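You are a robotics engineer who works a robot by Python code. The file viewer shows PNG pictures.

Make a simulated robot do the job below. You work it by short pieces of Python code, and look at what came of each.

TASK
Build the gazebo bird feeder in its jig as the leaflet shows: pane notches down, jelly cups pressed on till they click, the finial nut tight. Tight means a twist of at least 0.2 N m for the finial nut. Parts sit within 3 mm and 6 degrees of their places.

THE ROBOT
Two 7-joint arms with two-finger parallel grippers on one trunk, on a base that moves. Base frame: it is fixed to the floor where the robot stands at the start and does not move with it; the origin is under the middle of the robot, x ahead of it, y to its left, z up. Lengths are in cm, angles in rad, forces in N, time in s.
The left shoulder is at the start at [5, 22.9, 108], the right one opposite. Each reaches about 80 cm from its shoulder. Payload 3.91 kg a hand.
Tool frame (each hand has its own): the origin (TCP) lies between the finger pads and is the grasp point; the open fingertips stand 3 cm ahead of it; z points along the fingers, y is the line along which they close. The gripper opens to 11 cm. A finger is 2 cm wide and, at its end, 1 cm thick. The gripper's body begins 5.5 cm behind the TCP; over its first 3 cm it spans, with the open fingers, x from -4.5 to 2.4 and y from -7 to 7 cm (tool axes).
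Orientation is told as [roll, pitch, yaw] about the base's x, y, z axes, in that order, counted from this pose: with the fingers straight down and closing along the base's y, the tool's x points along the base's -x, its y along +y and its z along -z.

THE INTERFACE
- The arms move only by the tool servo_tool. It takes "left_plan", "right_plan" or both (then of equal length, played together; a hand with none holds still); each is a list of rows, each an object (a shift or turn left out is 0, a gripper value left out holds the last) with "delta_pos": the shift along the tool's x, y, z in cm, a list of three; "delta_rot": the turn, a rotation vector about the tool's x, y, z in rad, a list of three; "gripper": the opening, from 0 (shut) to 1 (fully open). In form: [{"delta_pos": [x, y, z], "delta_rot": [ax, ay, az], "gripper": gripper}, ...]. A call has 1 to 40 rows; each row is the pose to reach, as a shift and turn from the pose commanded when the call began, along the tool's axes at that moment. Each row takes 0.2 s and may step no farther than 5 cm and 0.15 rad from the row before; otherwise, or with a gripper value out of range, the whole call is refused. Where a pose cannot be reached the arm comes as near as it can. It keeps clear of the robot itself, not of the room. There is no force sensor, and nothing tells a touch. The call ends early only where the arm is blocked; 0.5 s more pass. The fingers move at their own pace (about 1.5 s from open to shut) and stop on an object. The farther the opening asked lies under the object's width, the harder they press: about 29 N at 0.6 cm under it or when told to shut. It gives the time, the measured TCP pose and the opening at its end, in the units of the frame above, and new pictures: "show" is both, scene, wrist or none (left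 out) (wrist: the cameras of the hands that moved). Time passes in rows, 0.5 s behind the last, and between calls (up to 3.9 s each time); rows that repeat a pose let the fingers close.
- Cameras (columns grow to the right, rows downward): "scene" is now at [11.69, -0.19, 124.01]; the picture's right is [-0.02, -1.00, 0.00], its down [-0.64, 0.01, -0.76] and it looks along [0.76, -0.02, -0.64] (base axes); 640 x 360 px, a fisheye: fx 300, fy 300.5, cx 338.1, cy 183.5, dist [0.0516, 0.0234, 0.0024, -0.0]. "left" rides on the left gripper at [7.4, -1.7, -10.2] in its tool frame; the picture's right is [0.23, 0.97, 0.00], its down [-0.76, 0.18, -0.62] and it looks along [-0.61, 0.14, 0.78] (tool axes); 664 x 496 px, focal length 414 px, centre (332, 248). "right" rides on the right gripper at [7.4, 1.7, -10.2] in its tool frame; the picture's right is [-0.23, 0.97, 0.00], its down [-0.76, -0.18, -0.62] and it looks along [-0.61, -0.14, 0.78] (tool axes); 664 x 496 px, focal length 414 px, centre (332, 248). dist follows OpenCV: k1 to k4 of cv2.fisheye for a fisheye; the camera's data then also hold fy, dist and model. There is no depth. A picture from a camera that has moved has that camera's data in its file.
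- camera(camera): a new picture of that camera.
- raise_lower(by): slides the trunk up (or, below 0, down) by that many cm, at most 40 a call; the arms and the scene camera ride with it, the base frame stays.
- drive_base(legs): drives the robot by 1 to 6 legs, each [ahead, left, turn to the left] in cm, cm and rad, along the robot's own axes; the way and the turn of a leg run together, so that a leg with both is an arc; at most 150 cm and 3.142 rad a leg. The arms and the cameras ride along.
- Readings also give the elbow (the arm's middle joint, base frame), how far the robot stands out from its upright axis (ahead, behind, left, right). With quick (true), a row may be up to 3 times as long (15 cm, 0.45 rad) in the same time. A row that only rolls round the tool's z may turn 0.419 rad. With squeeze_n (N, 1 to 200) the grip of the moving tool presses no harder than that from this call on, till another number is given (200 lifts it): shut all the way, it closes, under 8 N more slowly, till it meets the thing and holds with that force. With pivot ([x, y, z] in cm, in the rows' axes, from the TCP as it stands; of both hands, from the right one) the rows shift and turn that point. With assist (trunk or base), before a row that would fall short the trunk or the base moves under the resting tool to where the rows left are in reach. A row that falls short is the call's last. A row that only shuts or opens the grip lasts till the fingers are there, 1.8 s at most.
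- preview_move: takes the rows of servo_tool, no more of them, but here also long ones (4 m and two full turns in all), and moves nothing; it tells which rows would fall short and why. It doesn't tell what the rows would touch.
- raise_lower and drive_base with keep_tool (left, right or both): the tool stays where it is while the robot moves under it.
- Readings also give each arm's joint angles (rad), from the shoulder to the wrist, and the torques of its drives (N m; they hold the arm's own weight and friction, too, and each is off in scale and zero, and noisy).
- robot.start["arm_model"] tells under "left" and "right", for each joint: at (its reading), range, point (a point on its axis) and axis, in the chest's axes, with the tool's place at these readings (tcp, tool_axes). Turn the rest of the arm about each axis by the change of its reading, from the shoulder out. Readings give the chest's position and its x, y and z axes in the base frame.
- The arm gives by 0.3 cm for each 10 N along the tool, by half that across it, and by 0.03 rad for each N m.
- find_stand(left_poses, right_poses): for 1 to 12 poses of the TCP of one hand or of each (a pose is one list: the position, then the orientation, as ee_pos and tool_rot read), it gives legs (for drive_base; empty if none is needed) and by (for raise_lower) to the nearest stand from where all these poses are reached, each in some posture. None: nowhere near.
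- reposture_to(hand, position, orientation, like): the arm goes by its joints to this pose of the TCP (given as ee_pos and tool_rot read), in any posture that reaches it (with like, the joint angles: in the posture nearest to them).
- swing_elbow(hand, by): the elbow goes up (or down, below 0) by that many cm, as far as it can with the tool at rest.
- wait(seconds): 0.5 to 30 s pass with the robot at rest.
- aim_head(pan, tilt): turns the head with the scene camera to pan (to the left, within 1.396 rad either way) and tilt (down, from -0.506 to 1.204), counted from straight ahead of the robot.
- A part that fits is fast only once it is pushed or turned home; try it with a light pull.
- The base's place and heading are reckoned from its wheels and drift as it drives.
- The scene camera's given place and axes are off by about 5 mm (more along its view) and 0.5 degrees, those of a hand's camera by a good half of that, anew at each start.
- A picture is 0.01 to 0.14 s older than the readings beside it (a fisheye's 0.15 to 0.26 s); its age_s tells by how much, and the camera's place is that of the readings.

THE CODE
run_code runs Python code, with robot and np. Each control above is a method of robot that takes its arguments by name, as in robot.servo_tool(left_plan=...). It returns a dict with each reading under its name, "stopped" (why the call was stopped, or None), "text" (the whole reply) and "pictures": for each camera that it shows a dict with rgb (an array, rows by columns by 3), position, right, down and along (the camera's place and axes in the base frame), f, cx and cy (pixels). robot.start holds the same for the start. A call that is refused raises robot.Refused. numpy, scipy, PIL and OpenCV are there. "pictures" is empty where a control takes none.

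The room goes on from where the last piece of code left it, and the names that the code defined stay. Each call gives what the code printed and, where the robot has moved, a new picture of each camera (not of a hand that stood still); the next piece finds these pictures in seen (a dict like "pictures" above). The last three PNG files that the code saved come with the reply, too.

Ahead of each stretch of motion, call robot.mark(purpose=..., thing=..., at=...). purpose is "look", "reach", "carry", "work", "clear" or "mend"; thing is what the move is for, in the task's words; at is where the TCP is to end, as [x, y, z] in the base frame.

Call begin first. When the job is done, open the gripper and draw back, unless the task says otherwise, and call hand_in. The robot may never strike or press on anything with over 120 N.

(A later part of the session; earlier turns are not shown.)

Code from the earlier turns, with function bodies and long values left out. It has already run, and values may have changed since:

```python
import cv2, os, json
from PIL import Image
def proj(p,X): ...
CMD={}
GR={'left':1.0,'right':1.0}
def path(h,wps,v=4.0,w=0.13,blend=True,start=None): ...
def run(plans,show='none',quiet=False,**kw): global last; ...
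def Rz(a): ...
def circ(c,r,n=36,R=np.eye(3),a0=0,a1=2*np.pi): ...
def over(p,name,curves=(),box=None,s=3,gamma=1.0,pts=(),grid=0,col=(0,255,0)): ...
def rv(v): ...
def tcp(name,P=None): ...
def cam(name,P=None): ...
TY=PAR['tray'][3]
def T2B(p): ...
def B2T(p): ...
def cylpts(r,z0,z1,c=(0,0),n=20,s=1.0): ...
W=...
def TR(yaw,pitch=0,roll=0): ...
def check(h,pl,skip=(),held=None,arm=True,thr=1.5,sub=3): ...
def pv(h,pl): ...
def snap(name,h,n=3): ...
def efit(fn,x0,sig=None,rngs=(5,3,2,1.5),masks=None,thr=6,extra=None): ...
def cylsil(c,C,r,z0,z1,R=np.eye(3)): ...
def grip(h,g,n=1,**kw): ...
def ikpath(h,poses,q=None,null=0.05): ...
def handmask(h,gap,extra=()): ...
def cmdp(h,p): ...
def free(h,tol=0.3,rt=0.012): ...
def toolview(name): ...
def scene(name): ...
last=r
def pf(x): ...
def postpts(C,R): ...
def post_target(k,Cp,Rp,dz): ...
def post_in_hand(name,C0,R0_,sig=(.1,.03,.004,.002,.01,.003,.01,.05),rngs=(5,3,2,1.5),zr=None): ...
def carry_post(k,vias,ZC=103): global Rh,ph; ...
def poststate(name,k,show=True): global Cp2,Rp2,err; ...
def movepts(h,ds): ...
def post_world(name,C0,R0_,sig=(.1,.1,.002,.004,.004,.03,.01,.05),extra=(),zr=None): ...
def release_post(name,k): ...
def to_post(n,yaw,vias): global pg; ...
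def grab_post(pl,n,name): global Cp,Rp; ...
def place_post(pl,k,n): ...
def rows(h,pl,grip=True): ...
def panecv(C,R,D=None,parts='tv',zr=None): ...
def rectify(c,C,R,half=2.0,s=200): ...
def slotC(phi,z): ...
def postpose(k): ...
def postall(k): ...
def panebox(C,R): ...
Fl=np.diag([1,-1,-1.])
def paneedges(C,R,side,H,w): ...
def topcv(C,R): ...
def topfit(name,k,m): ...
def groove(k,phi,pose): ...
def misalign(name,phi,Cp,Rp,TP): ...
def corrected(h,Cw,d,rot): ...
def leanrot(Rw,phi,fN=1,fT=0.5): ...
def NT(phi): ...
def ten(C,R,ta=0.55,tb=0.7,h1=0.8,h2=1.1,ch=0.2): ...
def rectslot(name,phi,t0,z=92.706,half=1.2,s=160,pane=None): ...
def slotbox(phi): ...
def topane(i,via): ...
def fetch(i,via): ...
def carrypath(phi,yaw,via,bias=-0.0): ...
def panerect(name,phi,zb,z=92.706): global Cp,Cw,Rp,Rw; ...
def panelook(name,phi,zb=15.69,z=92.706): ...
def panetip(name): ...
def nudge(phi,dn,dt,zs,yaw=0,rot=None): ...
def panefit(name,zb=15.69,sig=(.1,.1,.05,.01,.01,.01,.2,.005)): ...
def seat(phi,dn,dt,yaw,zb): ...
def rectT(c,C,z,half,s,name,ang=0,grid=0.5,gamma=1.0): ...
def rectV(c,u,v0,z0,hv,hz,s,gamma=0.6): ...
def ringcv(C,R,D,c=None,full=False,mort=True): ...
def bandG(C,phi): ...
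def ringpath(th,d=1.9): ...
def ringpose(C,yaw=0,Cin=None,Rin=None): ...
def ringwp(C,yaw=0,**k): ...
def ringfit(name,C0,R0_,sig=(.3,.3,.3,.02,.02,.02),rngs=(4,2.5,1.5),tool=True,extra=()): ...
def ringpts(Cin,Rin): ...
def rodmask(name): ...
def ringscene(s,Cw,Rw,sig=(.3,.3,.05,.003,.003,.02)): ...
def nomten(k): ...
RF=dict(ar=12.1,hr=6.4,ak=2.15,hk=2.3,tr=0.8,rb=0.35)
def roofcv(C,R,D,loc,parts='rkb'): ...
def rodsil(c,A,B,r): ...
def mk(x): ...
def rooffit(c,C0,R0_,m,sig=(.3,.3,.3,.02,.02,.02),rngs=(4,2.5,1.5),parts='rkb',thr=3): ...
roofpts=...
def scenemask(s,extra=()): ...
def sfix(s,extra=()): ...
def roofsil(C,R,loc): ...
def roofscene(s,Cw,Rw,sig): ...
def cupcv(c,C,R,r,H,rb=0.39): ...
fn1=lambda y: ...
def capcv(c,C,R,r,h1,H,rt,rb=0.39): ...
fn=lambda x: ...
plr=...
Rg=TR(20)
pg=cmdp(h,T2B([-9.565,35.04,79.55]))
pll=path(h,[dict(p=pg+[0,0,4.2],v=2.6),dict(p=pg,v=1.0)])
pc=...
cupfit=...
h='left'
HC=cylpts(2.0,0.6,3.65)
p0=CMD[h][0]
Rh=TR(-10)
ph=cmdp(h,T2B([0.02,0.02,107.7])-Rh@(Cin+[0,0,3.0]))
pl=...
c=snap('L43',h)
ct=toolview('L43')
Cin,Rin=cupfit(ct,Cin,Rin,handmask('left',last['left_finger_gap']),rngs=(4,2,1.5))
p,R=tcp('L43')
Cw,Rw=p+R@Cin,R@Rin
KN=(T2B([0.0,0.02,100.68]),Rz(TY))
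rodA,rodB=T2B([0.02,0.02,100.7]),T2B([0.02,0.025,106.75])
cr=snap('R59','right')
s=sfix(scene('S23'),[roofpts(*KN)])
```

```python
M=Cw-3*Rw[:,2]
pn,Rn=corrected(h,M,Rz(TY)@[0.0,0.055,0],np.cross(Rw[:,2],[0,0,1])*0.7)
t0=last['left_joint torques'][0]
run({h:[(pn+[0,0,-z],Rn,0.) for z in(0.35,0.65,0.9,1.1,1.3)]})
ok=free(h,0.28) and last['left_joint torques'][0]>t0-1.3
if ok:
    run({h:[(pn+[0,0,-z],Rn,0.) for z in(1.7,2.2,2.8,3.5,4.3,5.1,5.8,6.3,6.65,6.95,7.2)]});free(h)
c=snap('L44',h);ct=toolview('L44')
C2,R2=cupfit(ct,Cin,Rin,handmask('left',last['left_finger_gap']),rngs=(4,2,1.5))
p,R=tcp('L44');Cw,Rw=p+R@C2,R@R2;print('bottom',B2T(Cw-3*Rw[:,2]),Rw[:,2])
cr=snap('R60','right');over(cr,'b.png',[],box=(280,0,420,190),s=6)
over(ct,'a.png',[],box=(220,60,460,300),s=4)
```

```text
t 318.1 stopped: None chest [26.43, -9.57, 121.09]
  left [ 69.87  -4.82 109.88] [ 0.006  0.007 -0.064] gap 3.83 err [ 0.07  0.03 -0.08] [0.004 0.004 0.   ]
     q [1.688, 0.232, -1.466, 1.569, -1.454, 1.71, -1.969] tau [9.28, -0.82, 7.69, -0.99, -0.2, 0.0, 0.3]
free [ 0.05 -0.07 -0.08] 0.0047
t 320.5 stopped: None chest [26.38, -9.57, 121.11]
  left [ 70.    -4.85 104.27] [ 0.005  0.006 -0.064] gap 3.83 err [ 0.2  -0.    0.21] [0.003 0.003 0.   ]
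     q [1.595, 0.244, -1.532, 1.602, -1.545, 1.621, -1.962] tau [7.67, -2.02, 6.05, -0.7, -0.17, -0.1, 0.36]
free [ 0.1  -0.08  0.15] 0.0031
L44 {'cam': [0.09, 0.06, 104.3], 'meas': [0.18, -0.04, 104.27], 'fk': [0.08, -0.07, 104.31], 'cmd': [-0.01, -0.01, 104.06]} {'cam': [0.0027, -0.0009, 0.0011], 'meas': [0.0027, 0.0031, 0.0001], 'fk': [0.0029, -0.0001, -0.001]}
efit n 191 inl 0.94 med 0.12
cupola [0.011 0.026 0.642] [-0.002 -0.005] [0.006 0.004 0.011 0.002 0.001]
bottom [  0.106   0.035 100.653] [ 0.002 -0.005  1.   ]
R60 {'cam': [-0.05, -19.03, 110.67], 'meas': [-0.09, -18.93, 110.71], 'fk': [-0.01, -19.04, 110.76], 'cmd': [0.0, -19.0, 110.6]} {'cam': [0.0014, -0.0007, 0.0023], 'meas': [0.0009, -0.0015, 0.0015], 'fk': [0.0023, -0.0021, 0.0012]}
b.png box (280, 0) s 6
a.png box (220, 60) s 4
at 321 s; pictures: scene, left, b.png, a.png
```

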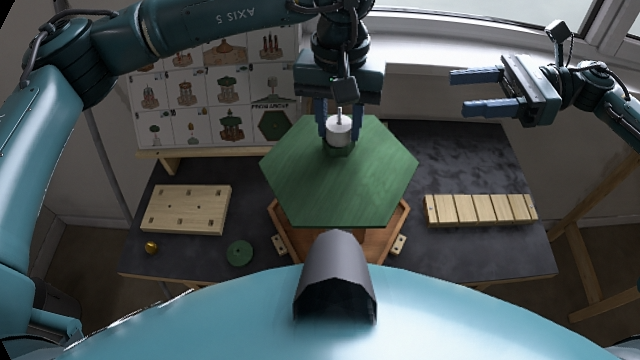

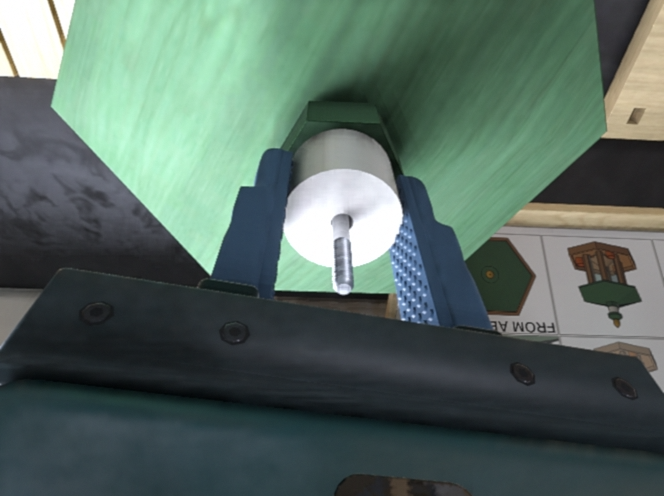

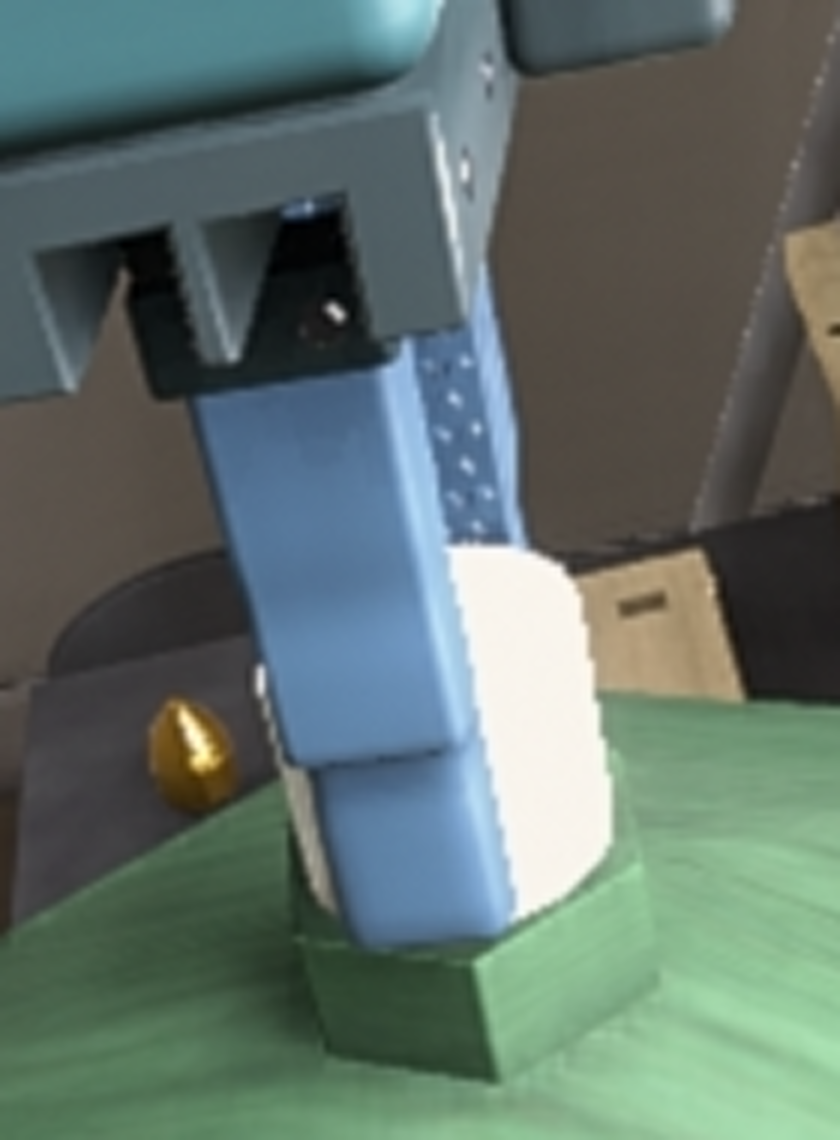

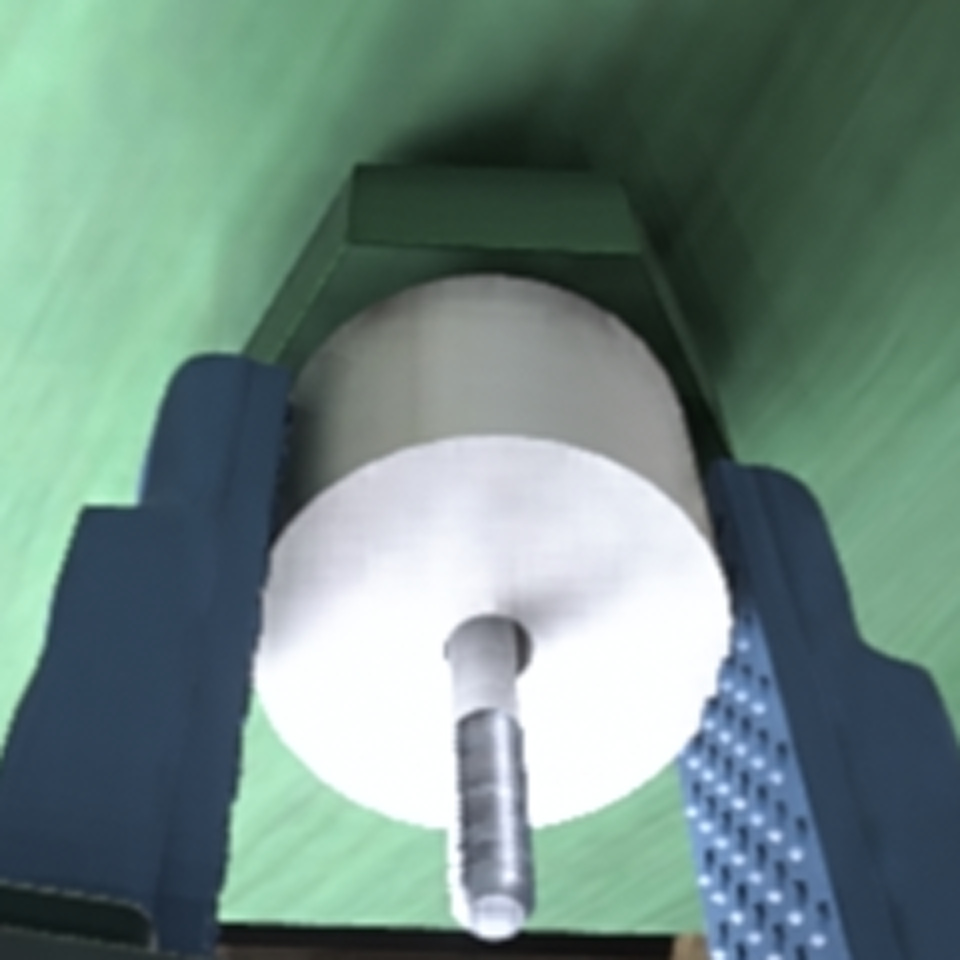

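```python
W['cupset']=('c',0,0,2.0,100,103.7)
p,R=CMD[h];Rg=TR(5);pg=cmdp(h,T2B([-9.58,20.75,79.22]))
GR[h]=0.5
pl=path(h,[dict(p=p+[0,0,3.5],g=0.65,v=1.6),dict(p=T2B([-2.5,2,110.2]),g=0.72,v=2.4),dict(p=T2B([-8.5,17,106]),R=TR(0),v=3.8),dict(p=T2B([-9.8,21,97]),R=Rg,v=3.8),dict(p=pg+[0,0,4.6],v=3)])
check(h,pl+[(pg,Rg,.72)],thr=2.5);GR[h]=0.
```

```text
left 18 rows; near: [(('fing', 'table'), (0.19, 17)), (('fing', 'knob'), (0.8, 0)), (('fing', 'cap'), (1.01, 17)), (('fing', 'cupset'), (1.1, 0)), (('fing', 'jig120'), (2.15, 17)), (('fing', 'rod'), (2.33, 4))] joint margin 0.25 [ 1.17  0.87 -1.89  1.97 -2.1   1.12 -1.79]
at 321 s; pictures: none, as the robot has not moved
```

```python
robot.mark(purpose='clear',thing='cupola',at=(p+[0,0,4]).round(1).tolist())
run({h:[(p,R,0.5)]},quiet=True)
robot.mark(purpose='reach',thing='cap',at=pg.round(1).tolist())
run({h:pl});free(h)
c=snap('L45',h)
def capfit(c,C0,R0_,m,rngs=(8,4,2,1.5),sig=(.2,.2,.1,.02,.02)):
    mk=lambda x:(C0+x[:3],R0_@rv([x[3],x[4],0]));fn=lambda x:[(c,capcv(c,*mk(x),2.9,1.0,2.2,1.1,0.355))]
    x=efit(fn,np.zeros(5),sig,rngs,[m],thr=3);capfit.cv=fn(x)[0][1];print('cap',x.round(4),efit.sd.round(3));return mk(x)
Cc,Rc=capfit(c,T2B([-9.58,20.75,78.18]),Rz(TY),handmask(h,last['left_finger_gap']),sig=(.2,.2,.1,.002,.002));print(B2T(Cc))
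over(c,'a.png',capfit.cv,s=2)
cr=snap('R61','right');over(cr,'b.png',[],box=(280,30,420,190),s=6)
```

```text
t 325.3 stopped: None chest [26.41, -9.44, 121.08]
  left [57.99 14.67 83.85] [0.002 0.006 0.194] gap 7.92 err [ 0.03 -0.01  0.11] [ 0.001  0.006 -0.004]
     q [1.187, 0.925, -1.78, 2.068, -2.039, 1.248, -1.817] tau [6.14, 0.51, 6.42, 1.73, -0.18, 0.09, 0.33]
free [ 0.02 -0.04 -0.05] 0.0053
L45 {'cam': [-9.46, 20.77, 83.77], 'meas': [-9.6, 20.69, 83.85], 'fk': [-9.52, 20.73, 83.69], 'cmd': [-9.63, 20.7, 83.74]} {'cam': [0.0005, 0.0032, -0.0034], 'meas': [0.0008, 0.0063, -0.0037], 'fk': [0.0008, 0.0025, -0.0045]}
efit n 301 inl 0.97 med 0.11
cap [ 0.113  0.071 -0.088 -0.    -0.002] [0.005 0.004 0.013 0.002 0.003]
[-9.46  20.808 78.092]
a.png box (0, 0) s 2
R61 {'cam': [-0.02, -19.05, 110.65], 'meas': [-0.06, -18.97, 110.69], 'fk': [-0.01, -18.91, 110.55], 'cmd': [0.0, -19.0, 110.6]} {'cam': [0.0014, -0.0003, 0.0022], 'meas': [0.0009, -0.0009, 0.0014], 'fk': [0.0019, -0.0017, 0.0022]}
b.png box (280, 30) s 6
at 325 s; pictures: scene, left, a.png, b.png
```

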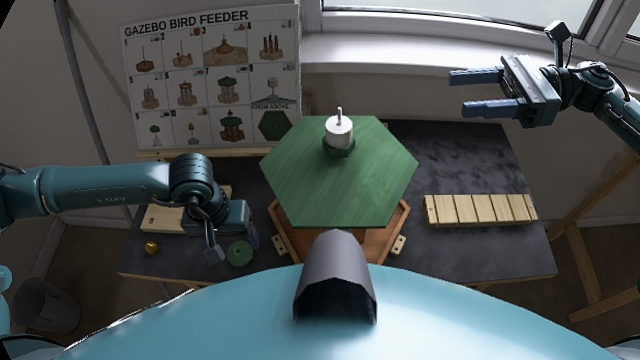

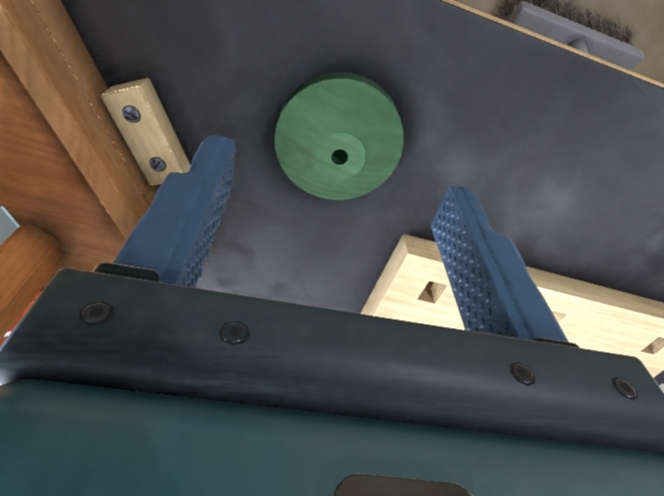

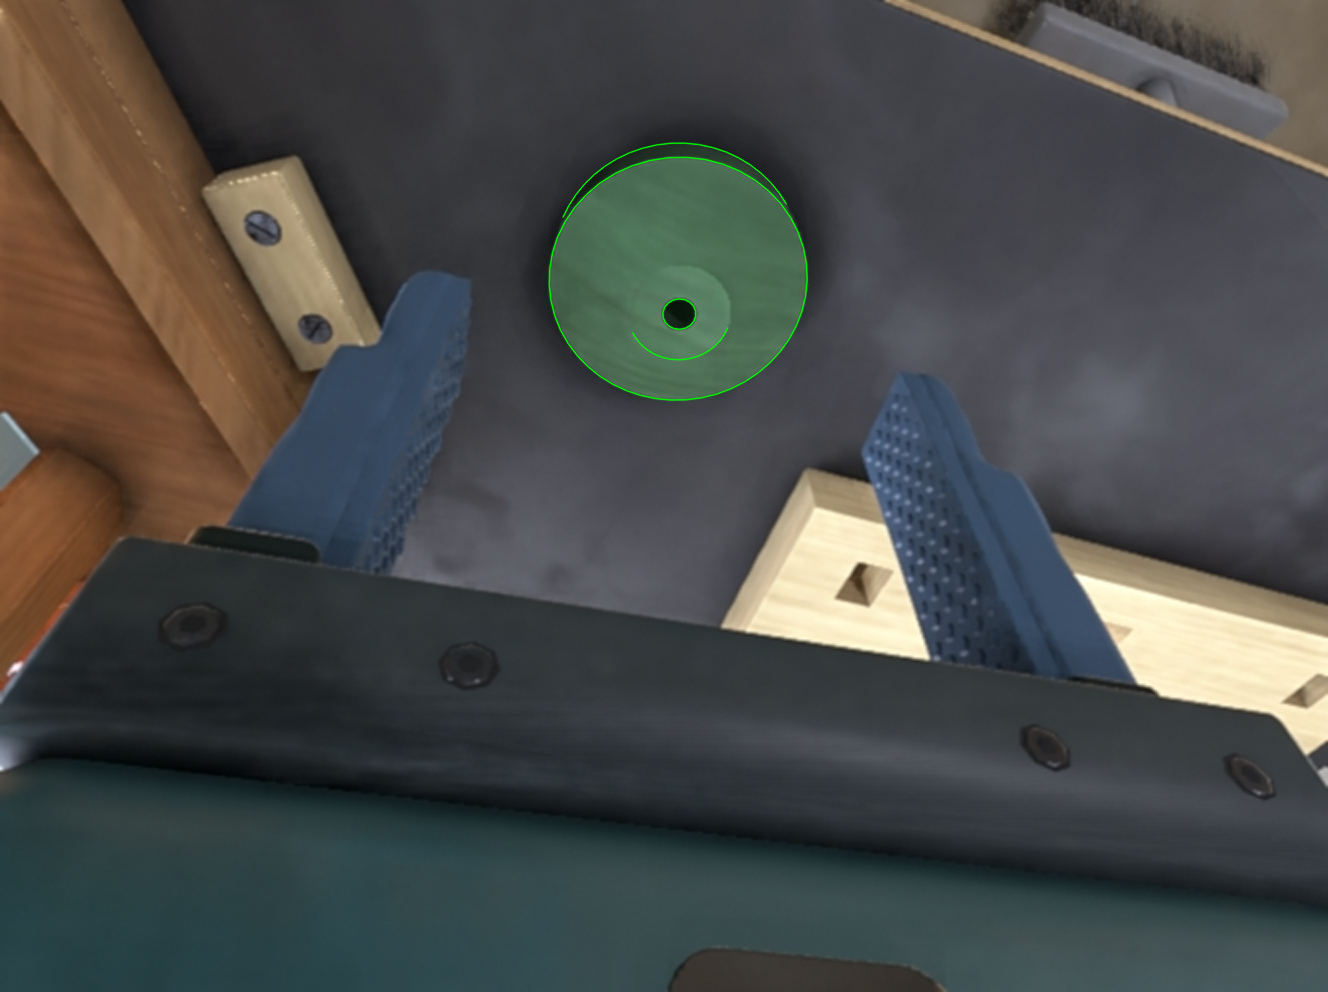

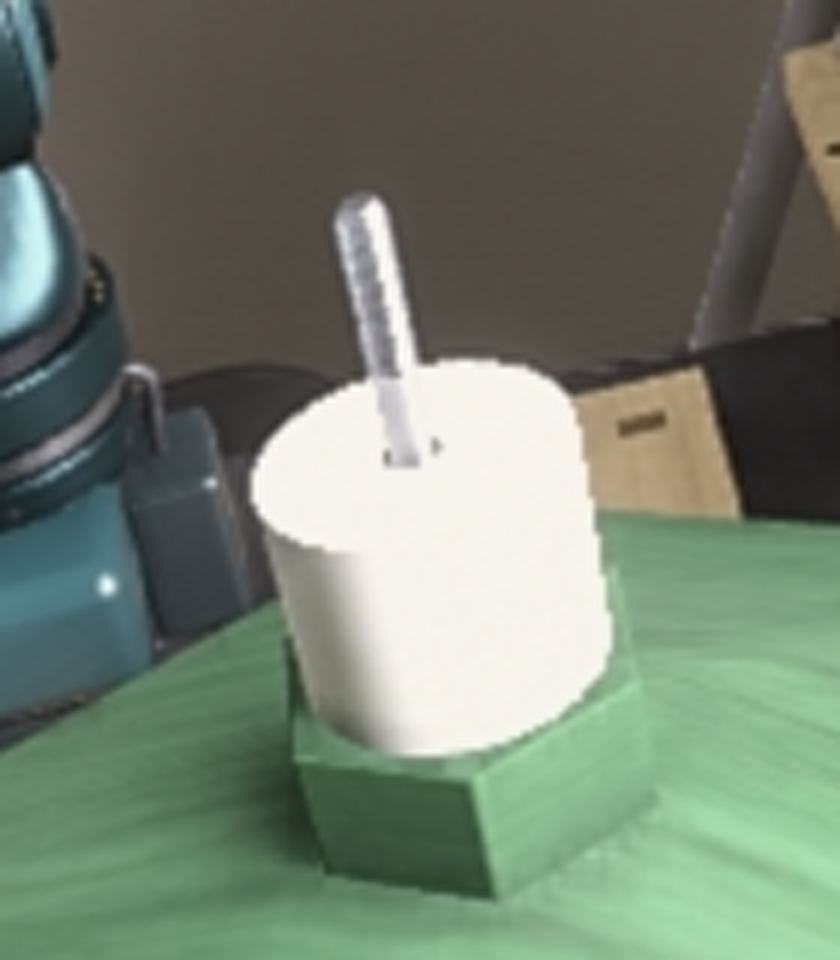

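```python
p,R=tcp('L45');tgt=Cc+[0,0,1.02]-R[:,2]*0;d=tgt-p;print(d@Rz(TY))
pg=CMD[h][0]+d*[0.7,0.7,1]
pl=path(h,[dict(p=pg+[0,0,1.2],v=1.2),dict(p=pg,v=0.6)]);run({h:pl})
if free(h):
    grip(h,0.0)
    snap('L46',h);ct=toolview('L46')
    Cin,Rin=capfit(ct,np.array([0,0,1.02]),Fl,handmask(h,last['left_finger_gap']));print(Cin)
    over(ct,'a.png',capfit.cv,box=(180,60,500,340),s=4)
    W.pop('cap');HC=cylpts(2.9,1.0,3.25)
    p0=CMD[h][0];Rh=TR(-10)
    ph=cmdp(h,T2B([0.02,0.02,107.7])-Rh@(Cin-2.2*Rin[:,2]))
    pl=path(h,[dict(p=p0+[0,0,2.5],v=1.0),dict(p=T2B([-9.6,21,99]),R=TR(3),v=3.8),dict(p=T2B([-6,13,110.8]),R=TR(-3),v=3.8),dict(p=T2B([-0.9,2.0,112.2]),R=Rh,v=3.2),dict(p=ph,v=1.4)])
    check(h,pl,held=HC,thr=4)
```

```text
[ 0.069  0.077 -4.659]
t 326.7 stopped: None chest [26.41, -9.43, 121.08]
  left [58.1  14.76 79.07] [0.002 0.008 0.196] gap 7.92 err [ 0.1   0.02 -0.01] [ 0.     0.008 -0.002]
     q [1.101, 0.878, -1.812, 1.96, -2.114, 1.161, -1.827] tau [6.11, 0.01, 6.04, 1.78, -0.22, 0.02, 0.35]
free [ 0.01  0.01 -0.1 ] 0.0059
t 327.9 stopped: None chest [26.41, -9.44, 121.08]
  left [58.09 14.64 79.2 ] [0.    0.006 0.194] gap 5.64 err [ 0.09 -0.1   0.12] [-0.001  0.006 -0.004]
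     q [1.101, 0.876, -1.81, 1.957, -2.112, 1.161, -1.829] tau [6.25, 0.24, 6.1, 1.66, -0.15, 0.06, 0.3]
L46 {'cam': [-9.4, 20.67, 79.26], 'meas': [-9.51, 20.65, 79.2], 'fk': [-9.45, 20.79, 79.06], 'cmd': [-9.58, 20.75, 79.08]} {'cam': [-0.0005, 0.0032, -0.0028], 'meas': [-0.0012, 0.0059, -0.0037], 'fk': [-0.0005, 0.0038, -0.0043]}
efit n 311 inl 0.96 med 0.13
cap [0.032 0.03  0.067 0.003 0.006] [0.004 0.004 0.009 0.002 0.002]
[0.032 0.03  1.087]
a.png box (180, 60) s 4
left 18 rows; near: [(('held', 'table'), (0.04, 0)), (('fing', 'table'), (0.29, 0)), (('held', 'rod'), (1.79, 15)), (('fing', 'rod'), (2.1, 15)), (('body', 'roofset'), (2.97, 3)), (('fing', 'jig120'), (3.15, 0)), (('wrist', 'roofset'), (3.36, 0))] joint margin 0.25 [ 1.84  0.24 -1.63  1.57 -1.31  1.58 -1.99]
at 328 s; pictures: scene, left, a.png
```

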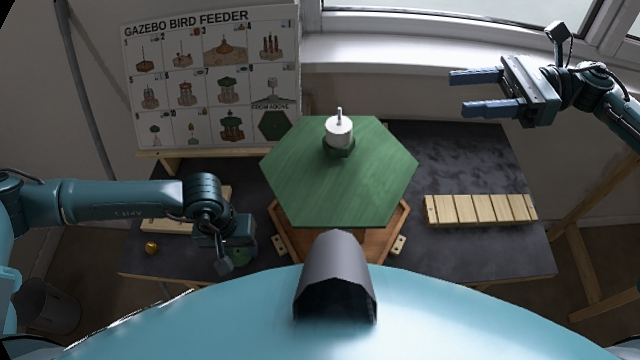

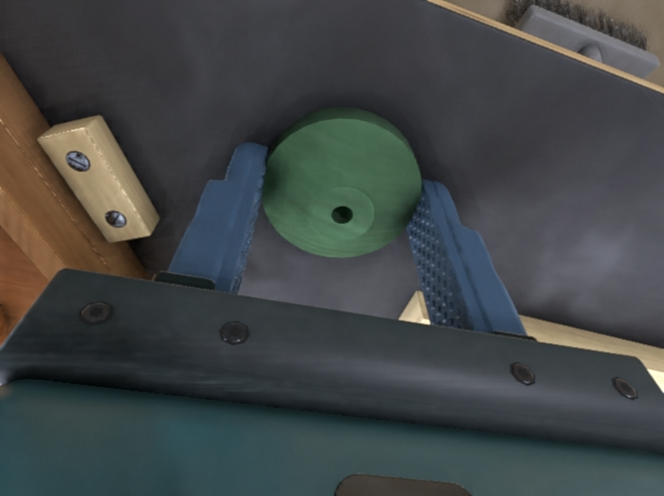

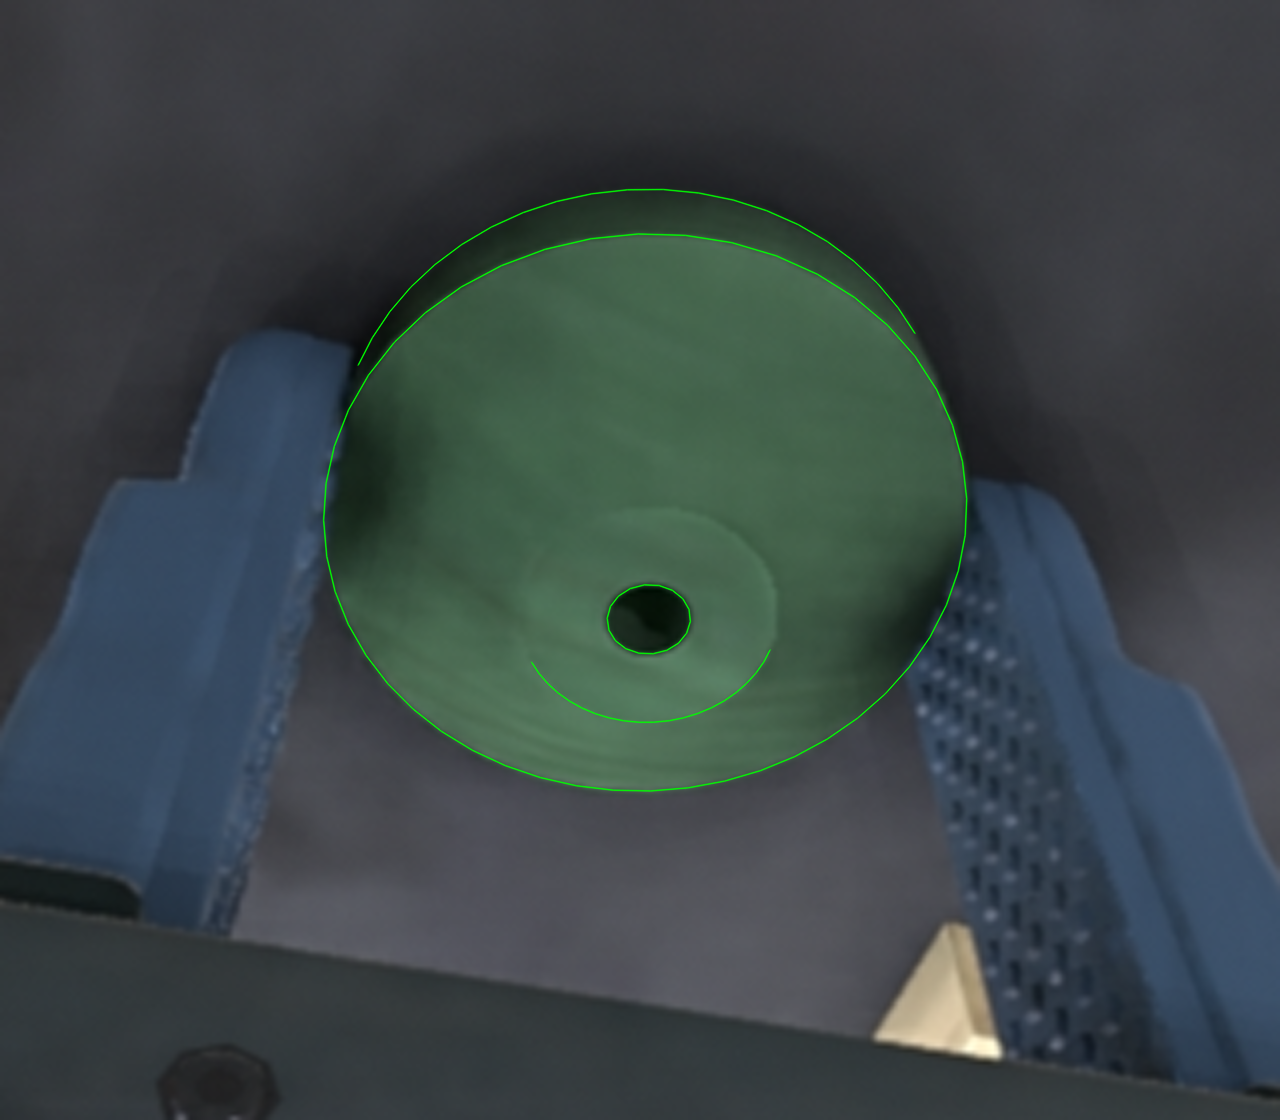

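```python
robot.mark(purpose='carry',thing='cap',at=(ph-[0,0,4]).round(1).tolist())
run({h:pl});free(h)
c=snap('L47',h);ct=toolview('L47')
Cin,Rin=capfit(ct,Cin,Rin,handmask('left',last['left_finger_gap']),rngs=(6,4,2,1.5))
p,R=tcp('L47');Cw,Rw=p+R@Cin,R@Rin;print('mouth',B2T(Cw-2.2*Rw[:,2]),Rw[:,2])
def knobshift(name,extra):
    c=cam(name);m=handmask('left',last['left_finger_gap'],extra);loc=(c['position']-KN[0])@KN[1]
    fn=lambda x:[(c,roofcv(KN[0]+Rz(TY)@x[:3],rv([0,0,x[3]])@KN[1],RF,loc,'rk'))]
    x=efit(fn,np.zeros(4),[.2,.2,.1,.01],(4,2,1.5),[m],thr=4);knobshift.cv=fn(x)[0][1];print('roof seen at',x.round(3));return x
knobshift('L43',[cylpts(2.1,0.6,3.7)])
xk=knobshift('L47',[cylpts(3.0,1.0,3.3)])
over(c,'a.png',knobshift.cv,box=(200,0,480,280),s=4)
cr=snap('R62','right');over(cr,'b.png',rodsil(cr,rodA,rodB,0.29)+capcv(cr,Cw,Rw,2.9,1.0,2.2,1.1)+cylsil(cr,Cw,2.9,-2.2,-1.2,Rw),box=(270,0,410,150),s=7)
s=sfix(scene('S24'),[roofpts(*KN)]);over(s,'c.png',rodsil(s,rodA,rodB,0.29)+capcv(s,Cw,Rw,2.9,1.0,2.2,1.1)+[circ(T2B([0.02,0.02,103.66]),2.0)],box=(300,60,380,160),s=10,gamma=0.7)
```

```text
t 332.0 stopped: None chest [26.22, -9.46, 121.18]
  left [ 69.85  -4.95 111.04] [ 0.001  0.003 -0.062] gap 5.64 err [ 0.04 -0.06  0.13] [0.001 0.003 0.002]
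     q [1.698, 0.23, -1.454, 1.564, -1.443, 1.719, -1.967] tau [9.09, -0.82, 7.79, -0.99, -0.19, -0.02, 0.35]
free [-0.08 -0.09 -0.02] 0.0049
L47 {'cam': [0.12, -0.13, 110.99], 'meas': [0.02, -0.12, 111.04], 'fk': [-0.14, -0.06, 110.89], 'cmd': [-0.02, -0.06, 110.91]} {'cam': [0.0018, 0.0042, 0.0044], 'meas': [0.0012, 0.0029, 0.0021], 'fk': [0.0012, 0.0042, 0.0021]}
efit n 312 inl 0.97 med 0.18
cap [-0.018  0.009  0.036 -0.002  0.012] [0.004 0.004 0.009 0.002 0.002]
mouth [  0.02   -0.066 107.652] [-0.014  0.001  1.   ]
efit n 287 inl 0.94 med 0.20
roof seen at [ 0.131 -0.044 -0.009  0.003]
efit n 267 inl 0.91 med 0.12
roof seen at [ 0.037 -0.033 -0.019  0.004]
a.png box (200, 0) s 4
R62 {'cam': [-0.02, -19.03, 110.64], 'meas': [-0.05, -18.95, 110.69], 'fk': [-0.17, -18.89, 110.56], 'cmd': [0.0, -19.0, 110.6]} {'cam': [0.0014, -0.0003, 0.0023], 'meas': [0.0009, -0.0009, 0.0014], 'fk': [0.0026, -0.0012, 0.0022]}
b.png box (270, 0) s 7
efit n 108 inl 0.94 med 0.14
scene fix [-0.044 -0.027 -0.23   0.    -0.    -0.   ]
c.png box (300, 60) s 10
at 332 s; pictures: scene, left, a.png, b.png, c.png
```

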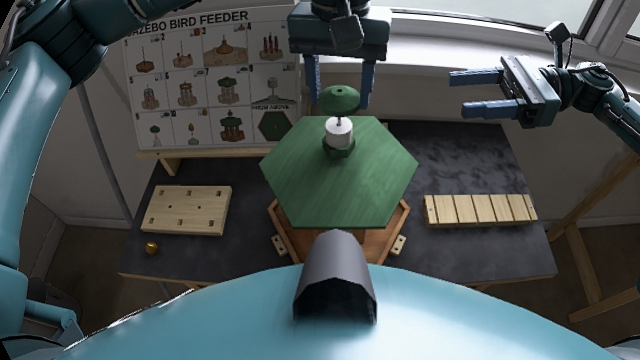

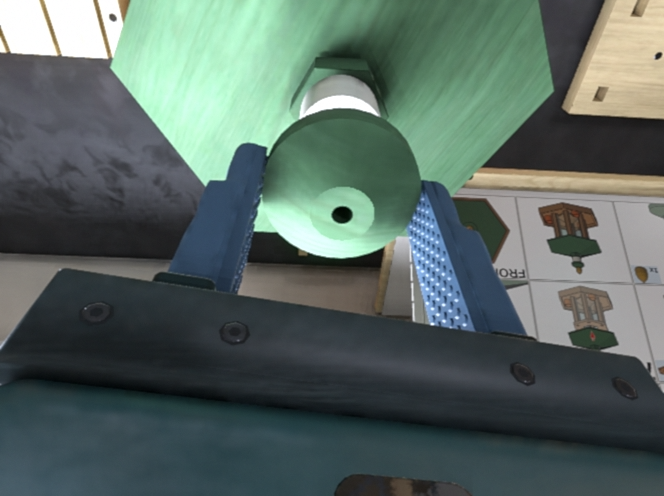

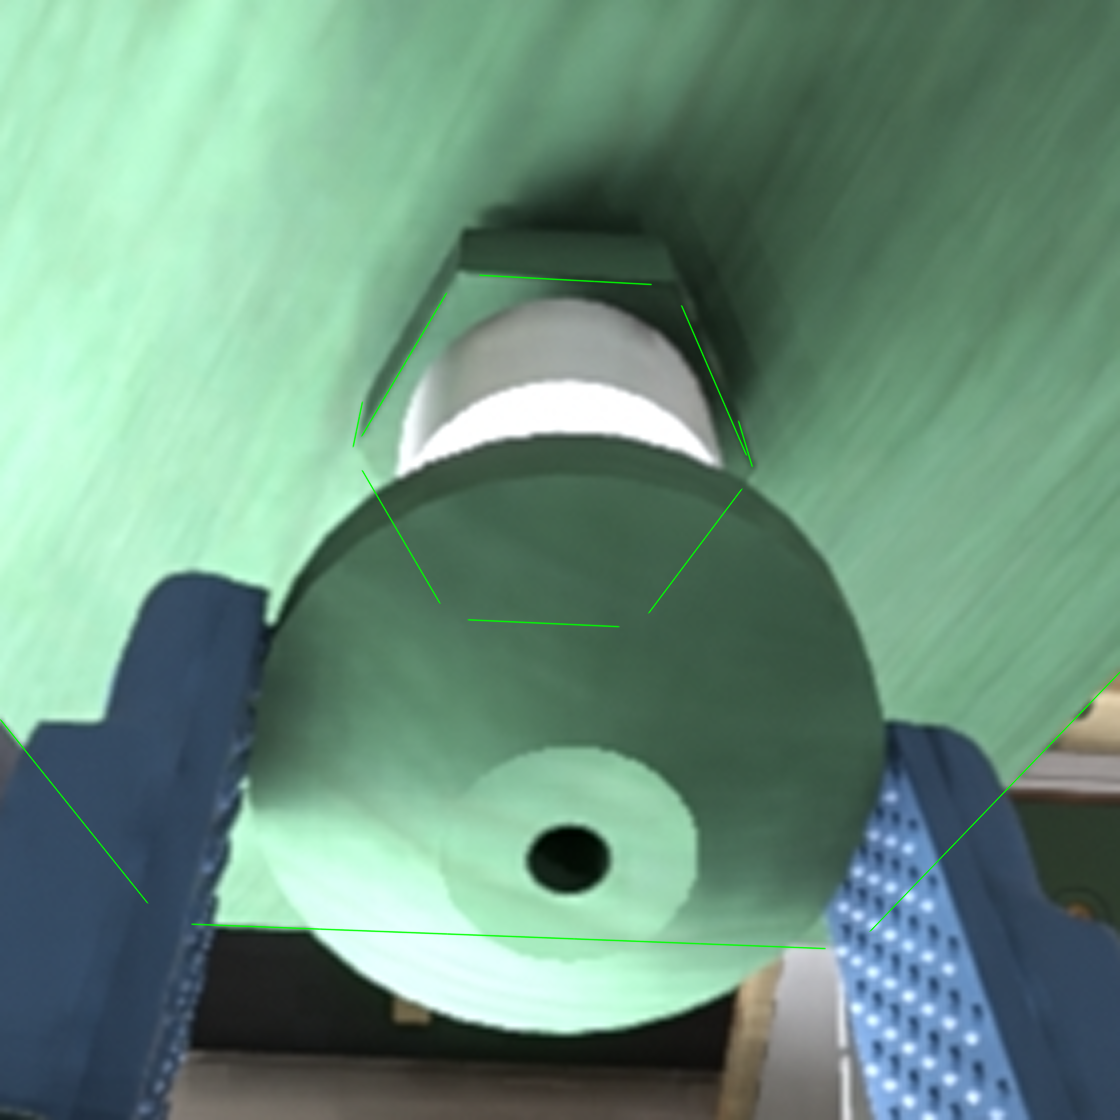

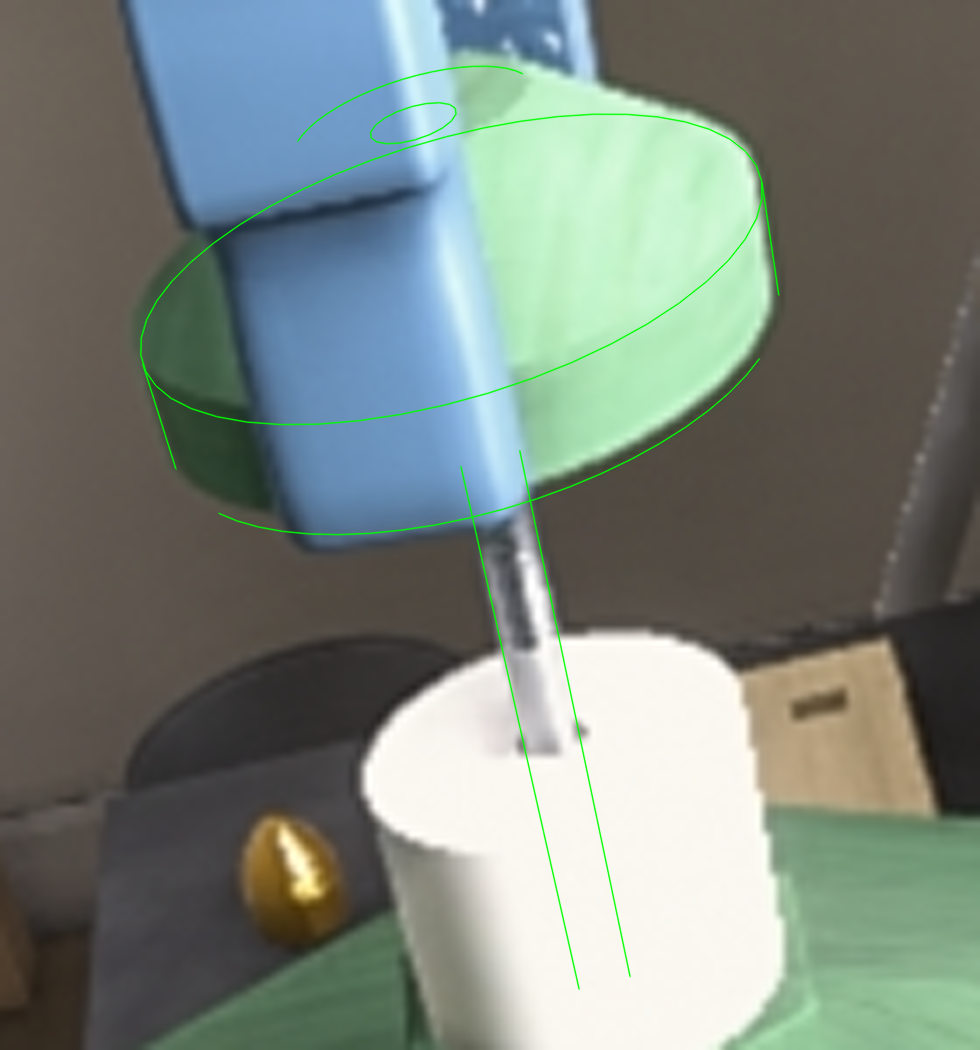

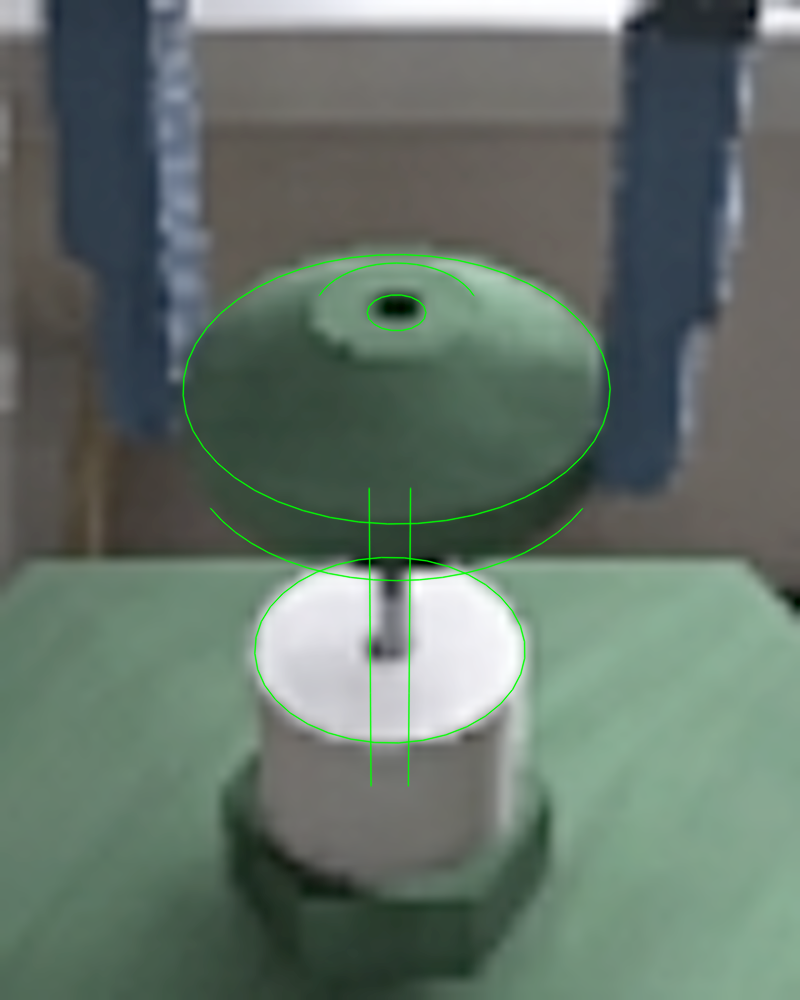

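```python
M=Cw-2.2*Rw[:,2]
pn,Rn=corrected(h,M,Rz(TY)@[0.03,0.03,0],np.cross(Rw[:,2],[0,0,1])*0.3)
t0=last['left_joint torques'][0]
run({h:[(pn+[0,0,-z],Rn,0.) for z in(0.35,0.65,0.9,1.1,1.3)]})
ok=free(h,0.28) and last['left_joint torques'][0]>t0-1.3
if ok:
    run({h:[(pn+[0,0,-z],Rn,0.) for z in(1.7,2.2,2.8,3.3,3.7,4.0,4.22)]});free(h)
c=snap('L48',h);ct=toolview('L48')
C2,R2=capfit(ct,Cin,Rin,handmask('left',last['left_finger_gap']),rngs=(6,4,2,1.5))
p,R=tcp('L48');Cw,Rw=p+R@C2,R@R2;print('bottom',B2T(Cw-2.2*Rw[:,2]),Rw[:,2])
cr=snap('R63','right');over(cr,'b.png',[],box=(280,0,420,190),s=6)
over(ct,'a.png',[],box=(220,60,460,300),s=4)
```

```text
t 333.2 stopped: None chest [26.22, -9.46, 121.17]
  left [ 69.82  -4.87 109.72] [-0.001  0.003 -0.062] gap 5.64 err [-0.03 -0.01  0.11] [-0.001 -0.001  0.002]
     q [1.677, 0.234, -1.47, 1.573, -1.463, 1.698, -1.967] tau [9.11, -0.85, 7.71, -0.89, -0.2, 0.01, 0.33]
free [-0.1  -0.06 -0.05] 0.0022
t 334.8 stopped: None chest [26.2, -9.46, 121.22]
  left [ 69.86  -4.9  106.9 ] [-0.001  0.003 -0.062] gap 5.64 err [ 0.01 -0.04  0.21] [-0.001 -0.001  0.002]
     q [1.644, 0.244, -1.518, 1.593, -1.494, 1.642, -1.963] tau [7.86, -1.78, 6.27, -0.98, -0.26, -0.15, 0.32]
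free [-0.09 -0.03  0.07] 0.0035
L48 {'cam': [0.21, 0.0, 107.05], 'meas': [0.04, -0.07, 106.9], 'fk': [-0.06, 0.08, 106.77], 'cmd': [0.03, -0.03, 106.69]} {'cam': [-0.0009, -0.0015, 0.0035], 'meas': [-0.0011, -0.001, 0.0021], 'fk': [0.0008, 0.0003, 0.0034]}
efit n 305 inl 0.93 med 0.17
cap [-0.001  0.004  0.006  0.003 -0.007] [0.004 0.005 0.01  0.003 0.002]
bottom [  0.065   0.035 103.578] [-0.006  0.005  1.   ]
R63 {'cam': [-0.03, -19.03, 110.65], 'meas': [-0.07, -18.94, 110.7], 'fk': [-0.21, -18.88, 110.54], 'cmd': [0.0, -19.0, 110.6]} {'cam': [0.0015, -0.0003, 0.0023], 'meas': [0.0009, -0.0009, 0.0014], 'fk': [0.0025, -0.0004, 0.0025]}
b.png box (280, 0) s 6
a.png box (220, 60) s 4
at 335 s; pictures: scene, left, b.png, a.png
```

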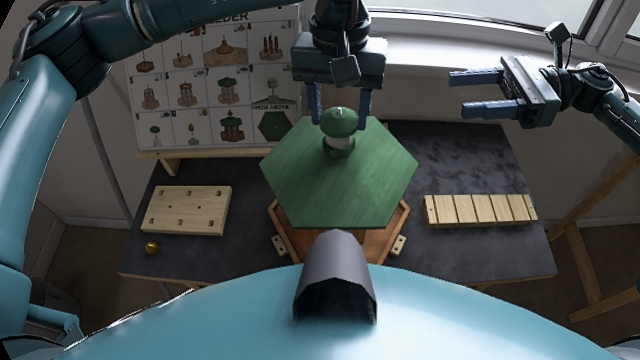

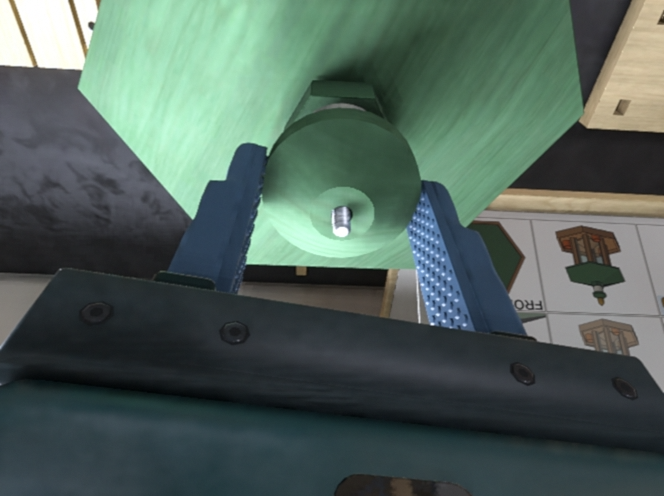

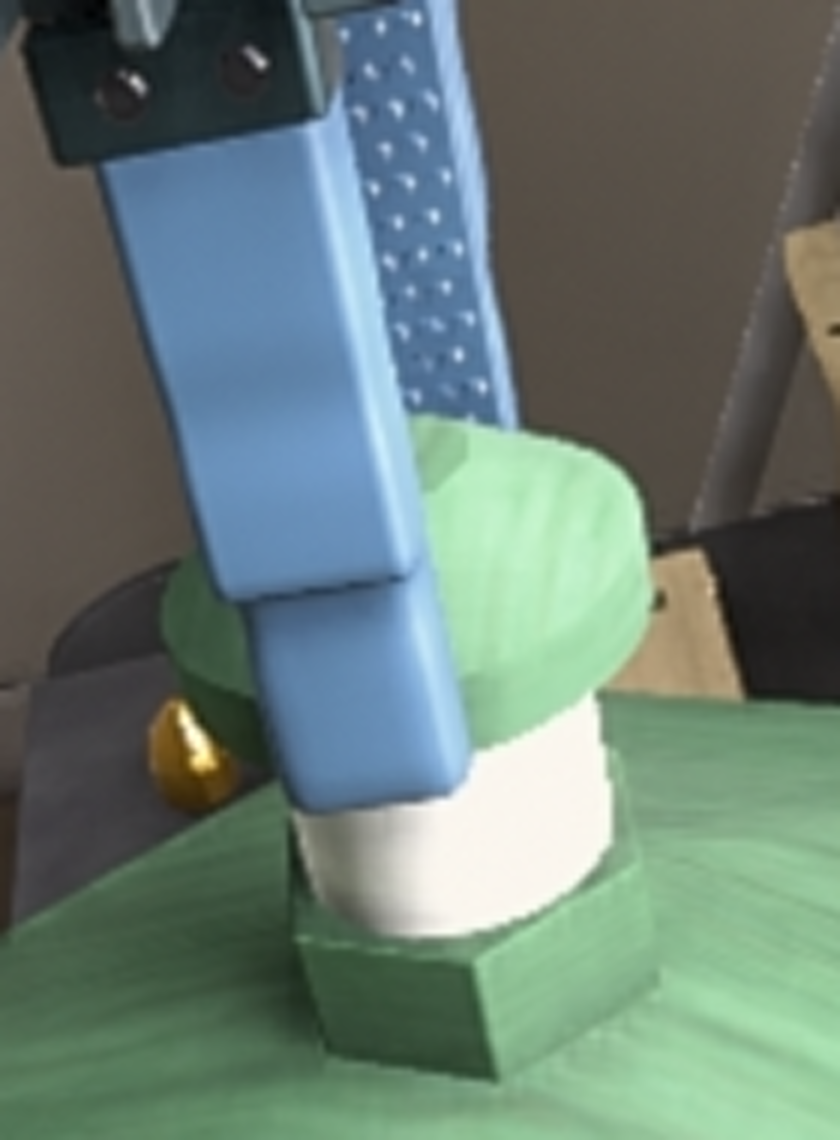

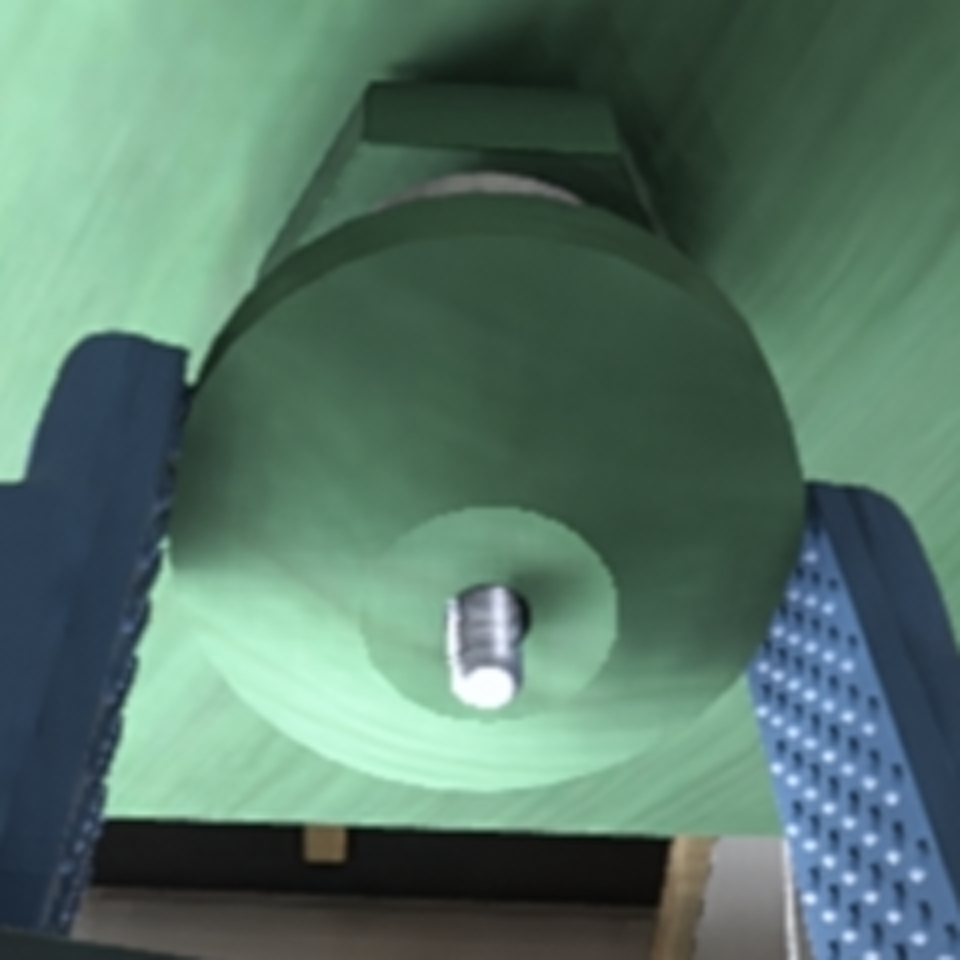

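```python
NC=T2B([-9.75,42.2,77.5]);ims=[]
for n,half in(('L42',50),('L3',32),('L32',28),('L41',26),('R38',16),('R62',12)):
    c_=cam(n);uv=np.ravel(proj(c_,NC));x0,y0=int(uv[0]-half),int(uv[1]-half)
    im=c_['rgb'][max(y0,0):y0+2*half,max(x0,0):x0+2*half];im=cv2.resize(im,(450,450),interpolation=cv2.INTER_CUBIC);ims.append((255*(im/255.)**0.65).astype(np.uint8))
    print(n,B2T(c_['position']).round(1))
Image.fromarray(np.vstack([np.hstack(ims[:3]),np.hstack(ims[3:])])).save('a.png')
over(cam('L47'),'b.png',[],box=(600,200,664,330),s=8,gamma=0.8)
```

```text
L42 [-15.9  30.4  90.2]
L3 [-19.   26.5  96. ]
L32 [ -4.9  28.7 103.8]
L41 [-15.8  30.4 107.7]
R38 [  8.7   0.7 118.9]
R62 [  1.4 -27.6 119.4]
b.png box (600, 200) s 8
at 335 s; pictures: a.png, b.png
```

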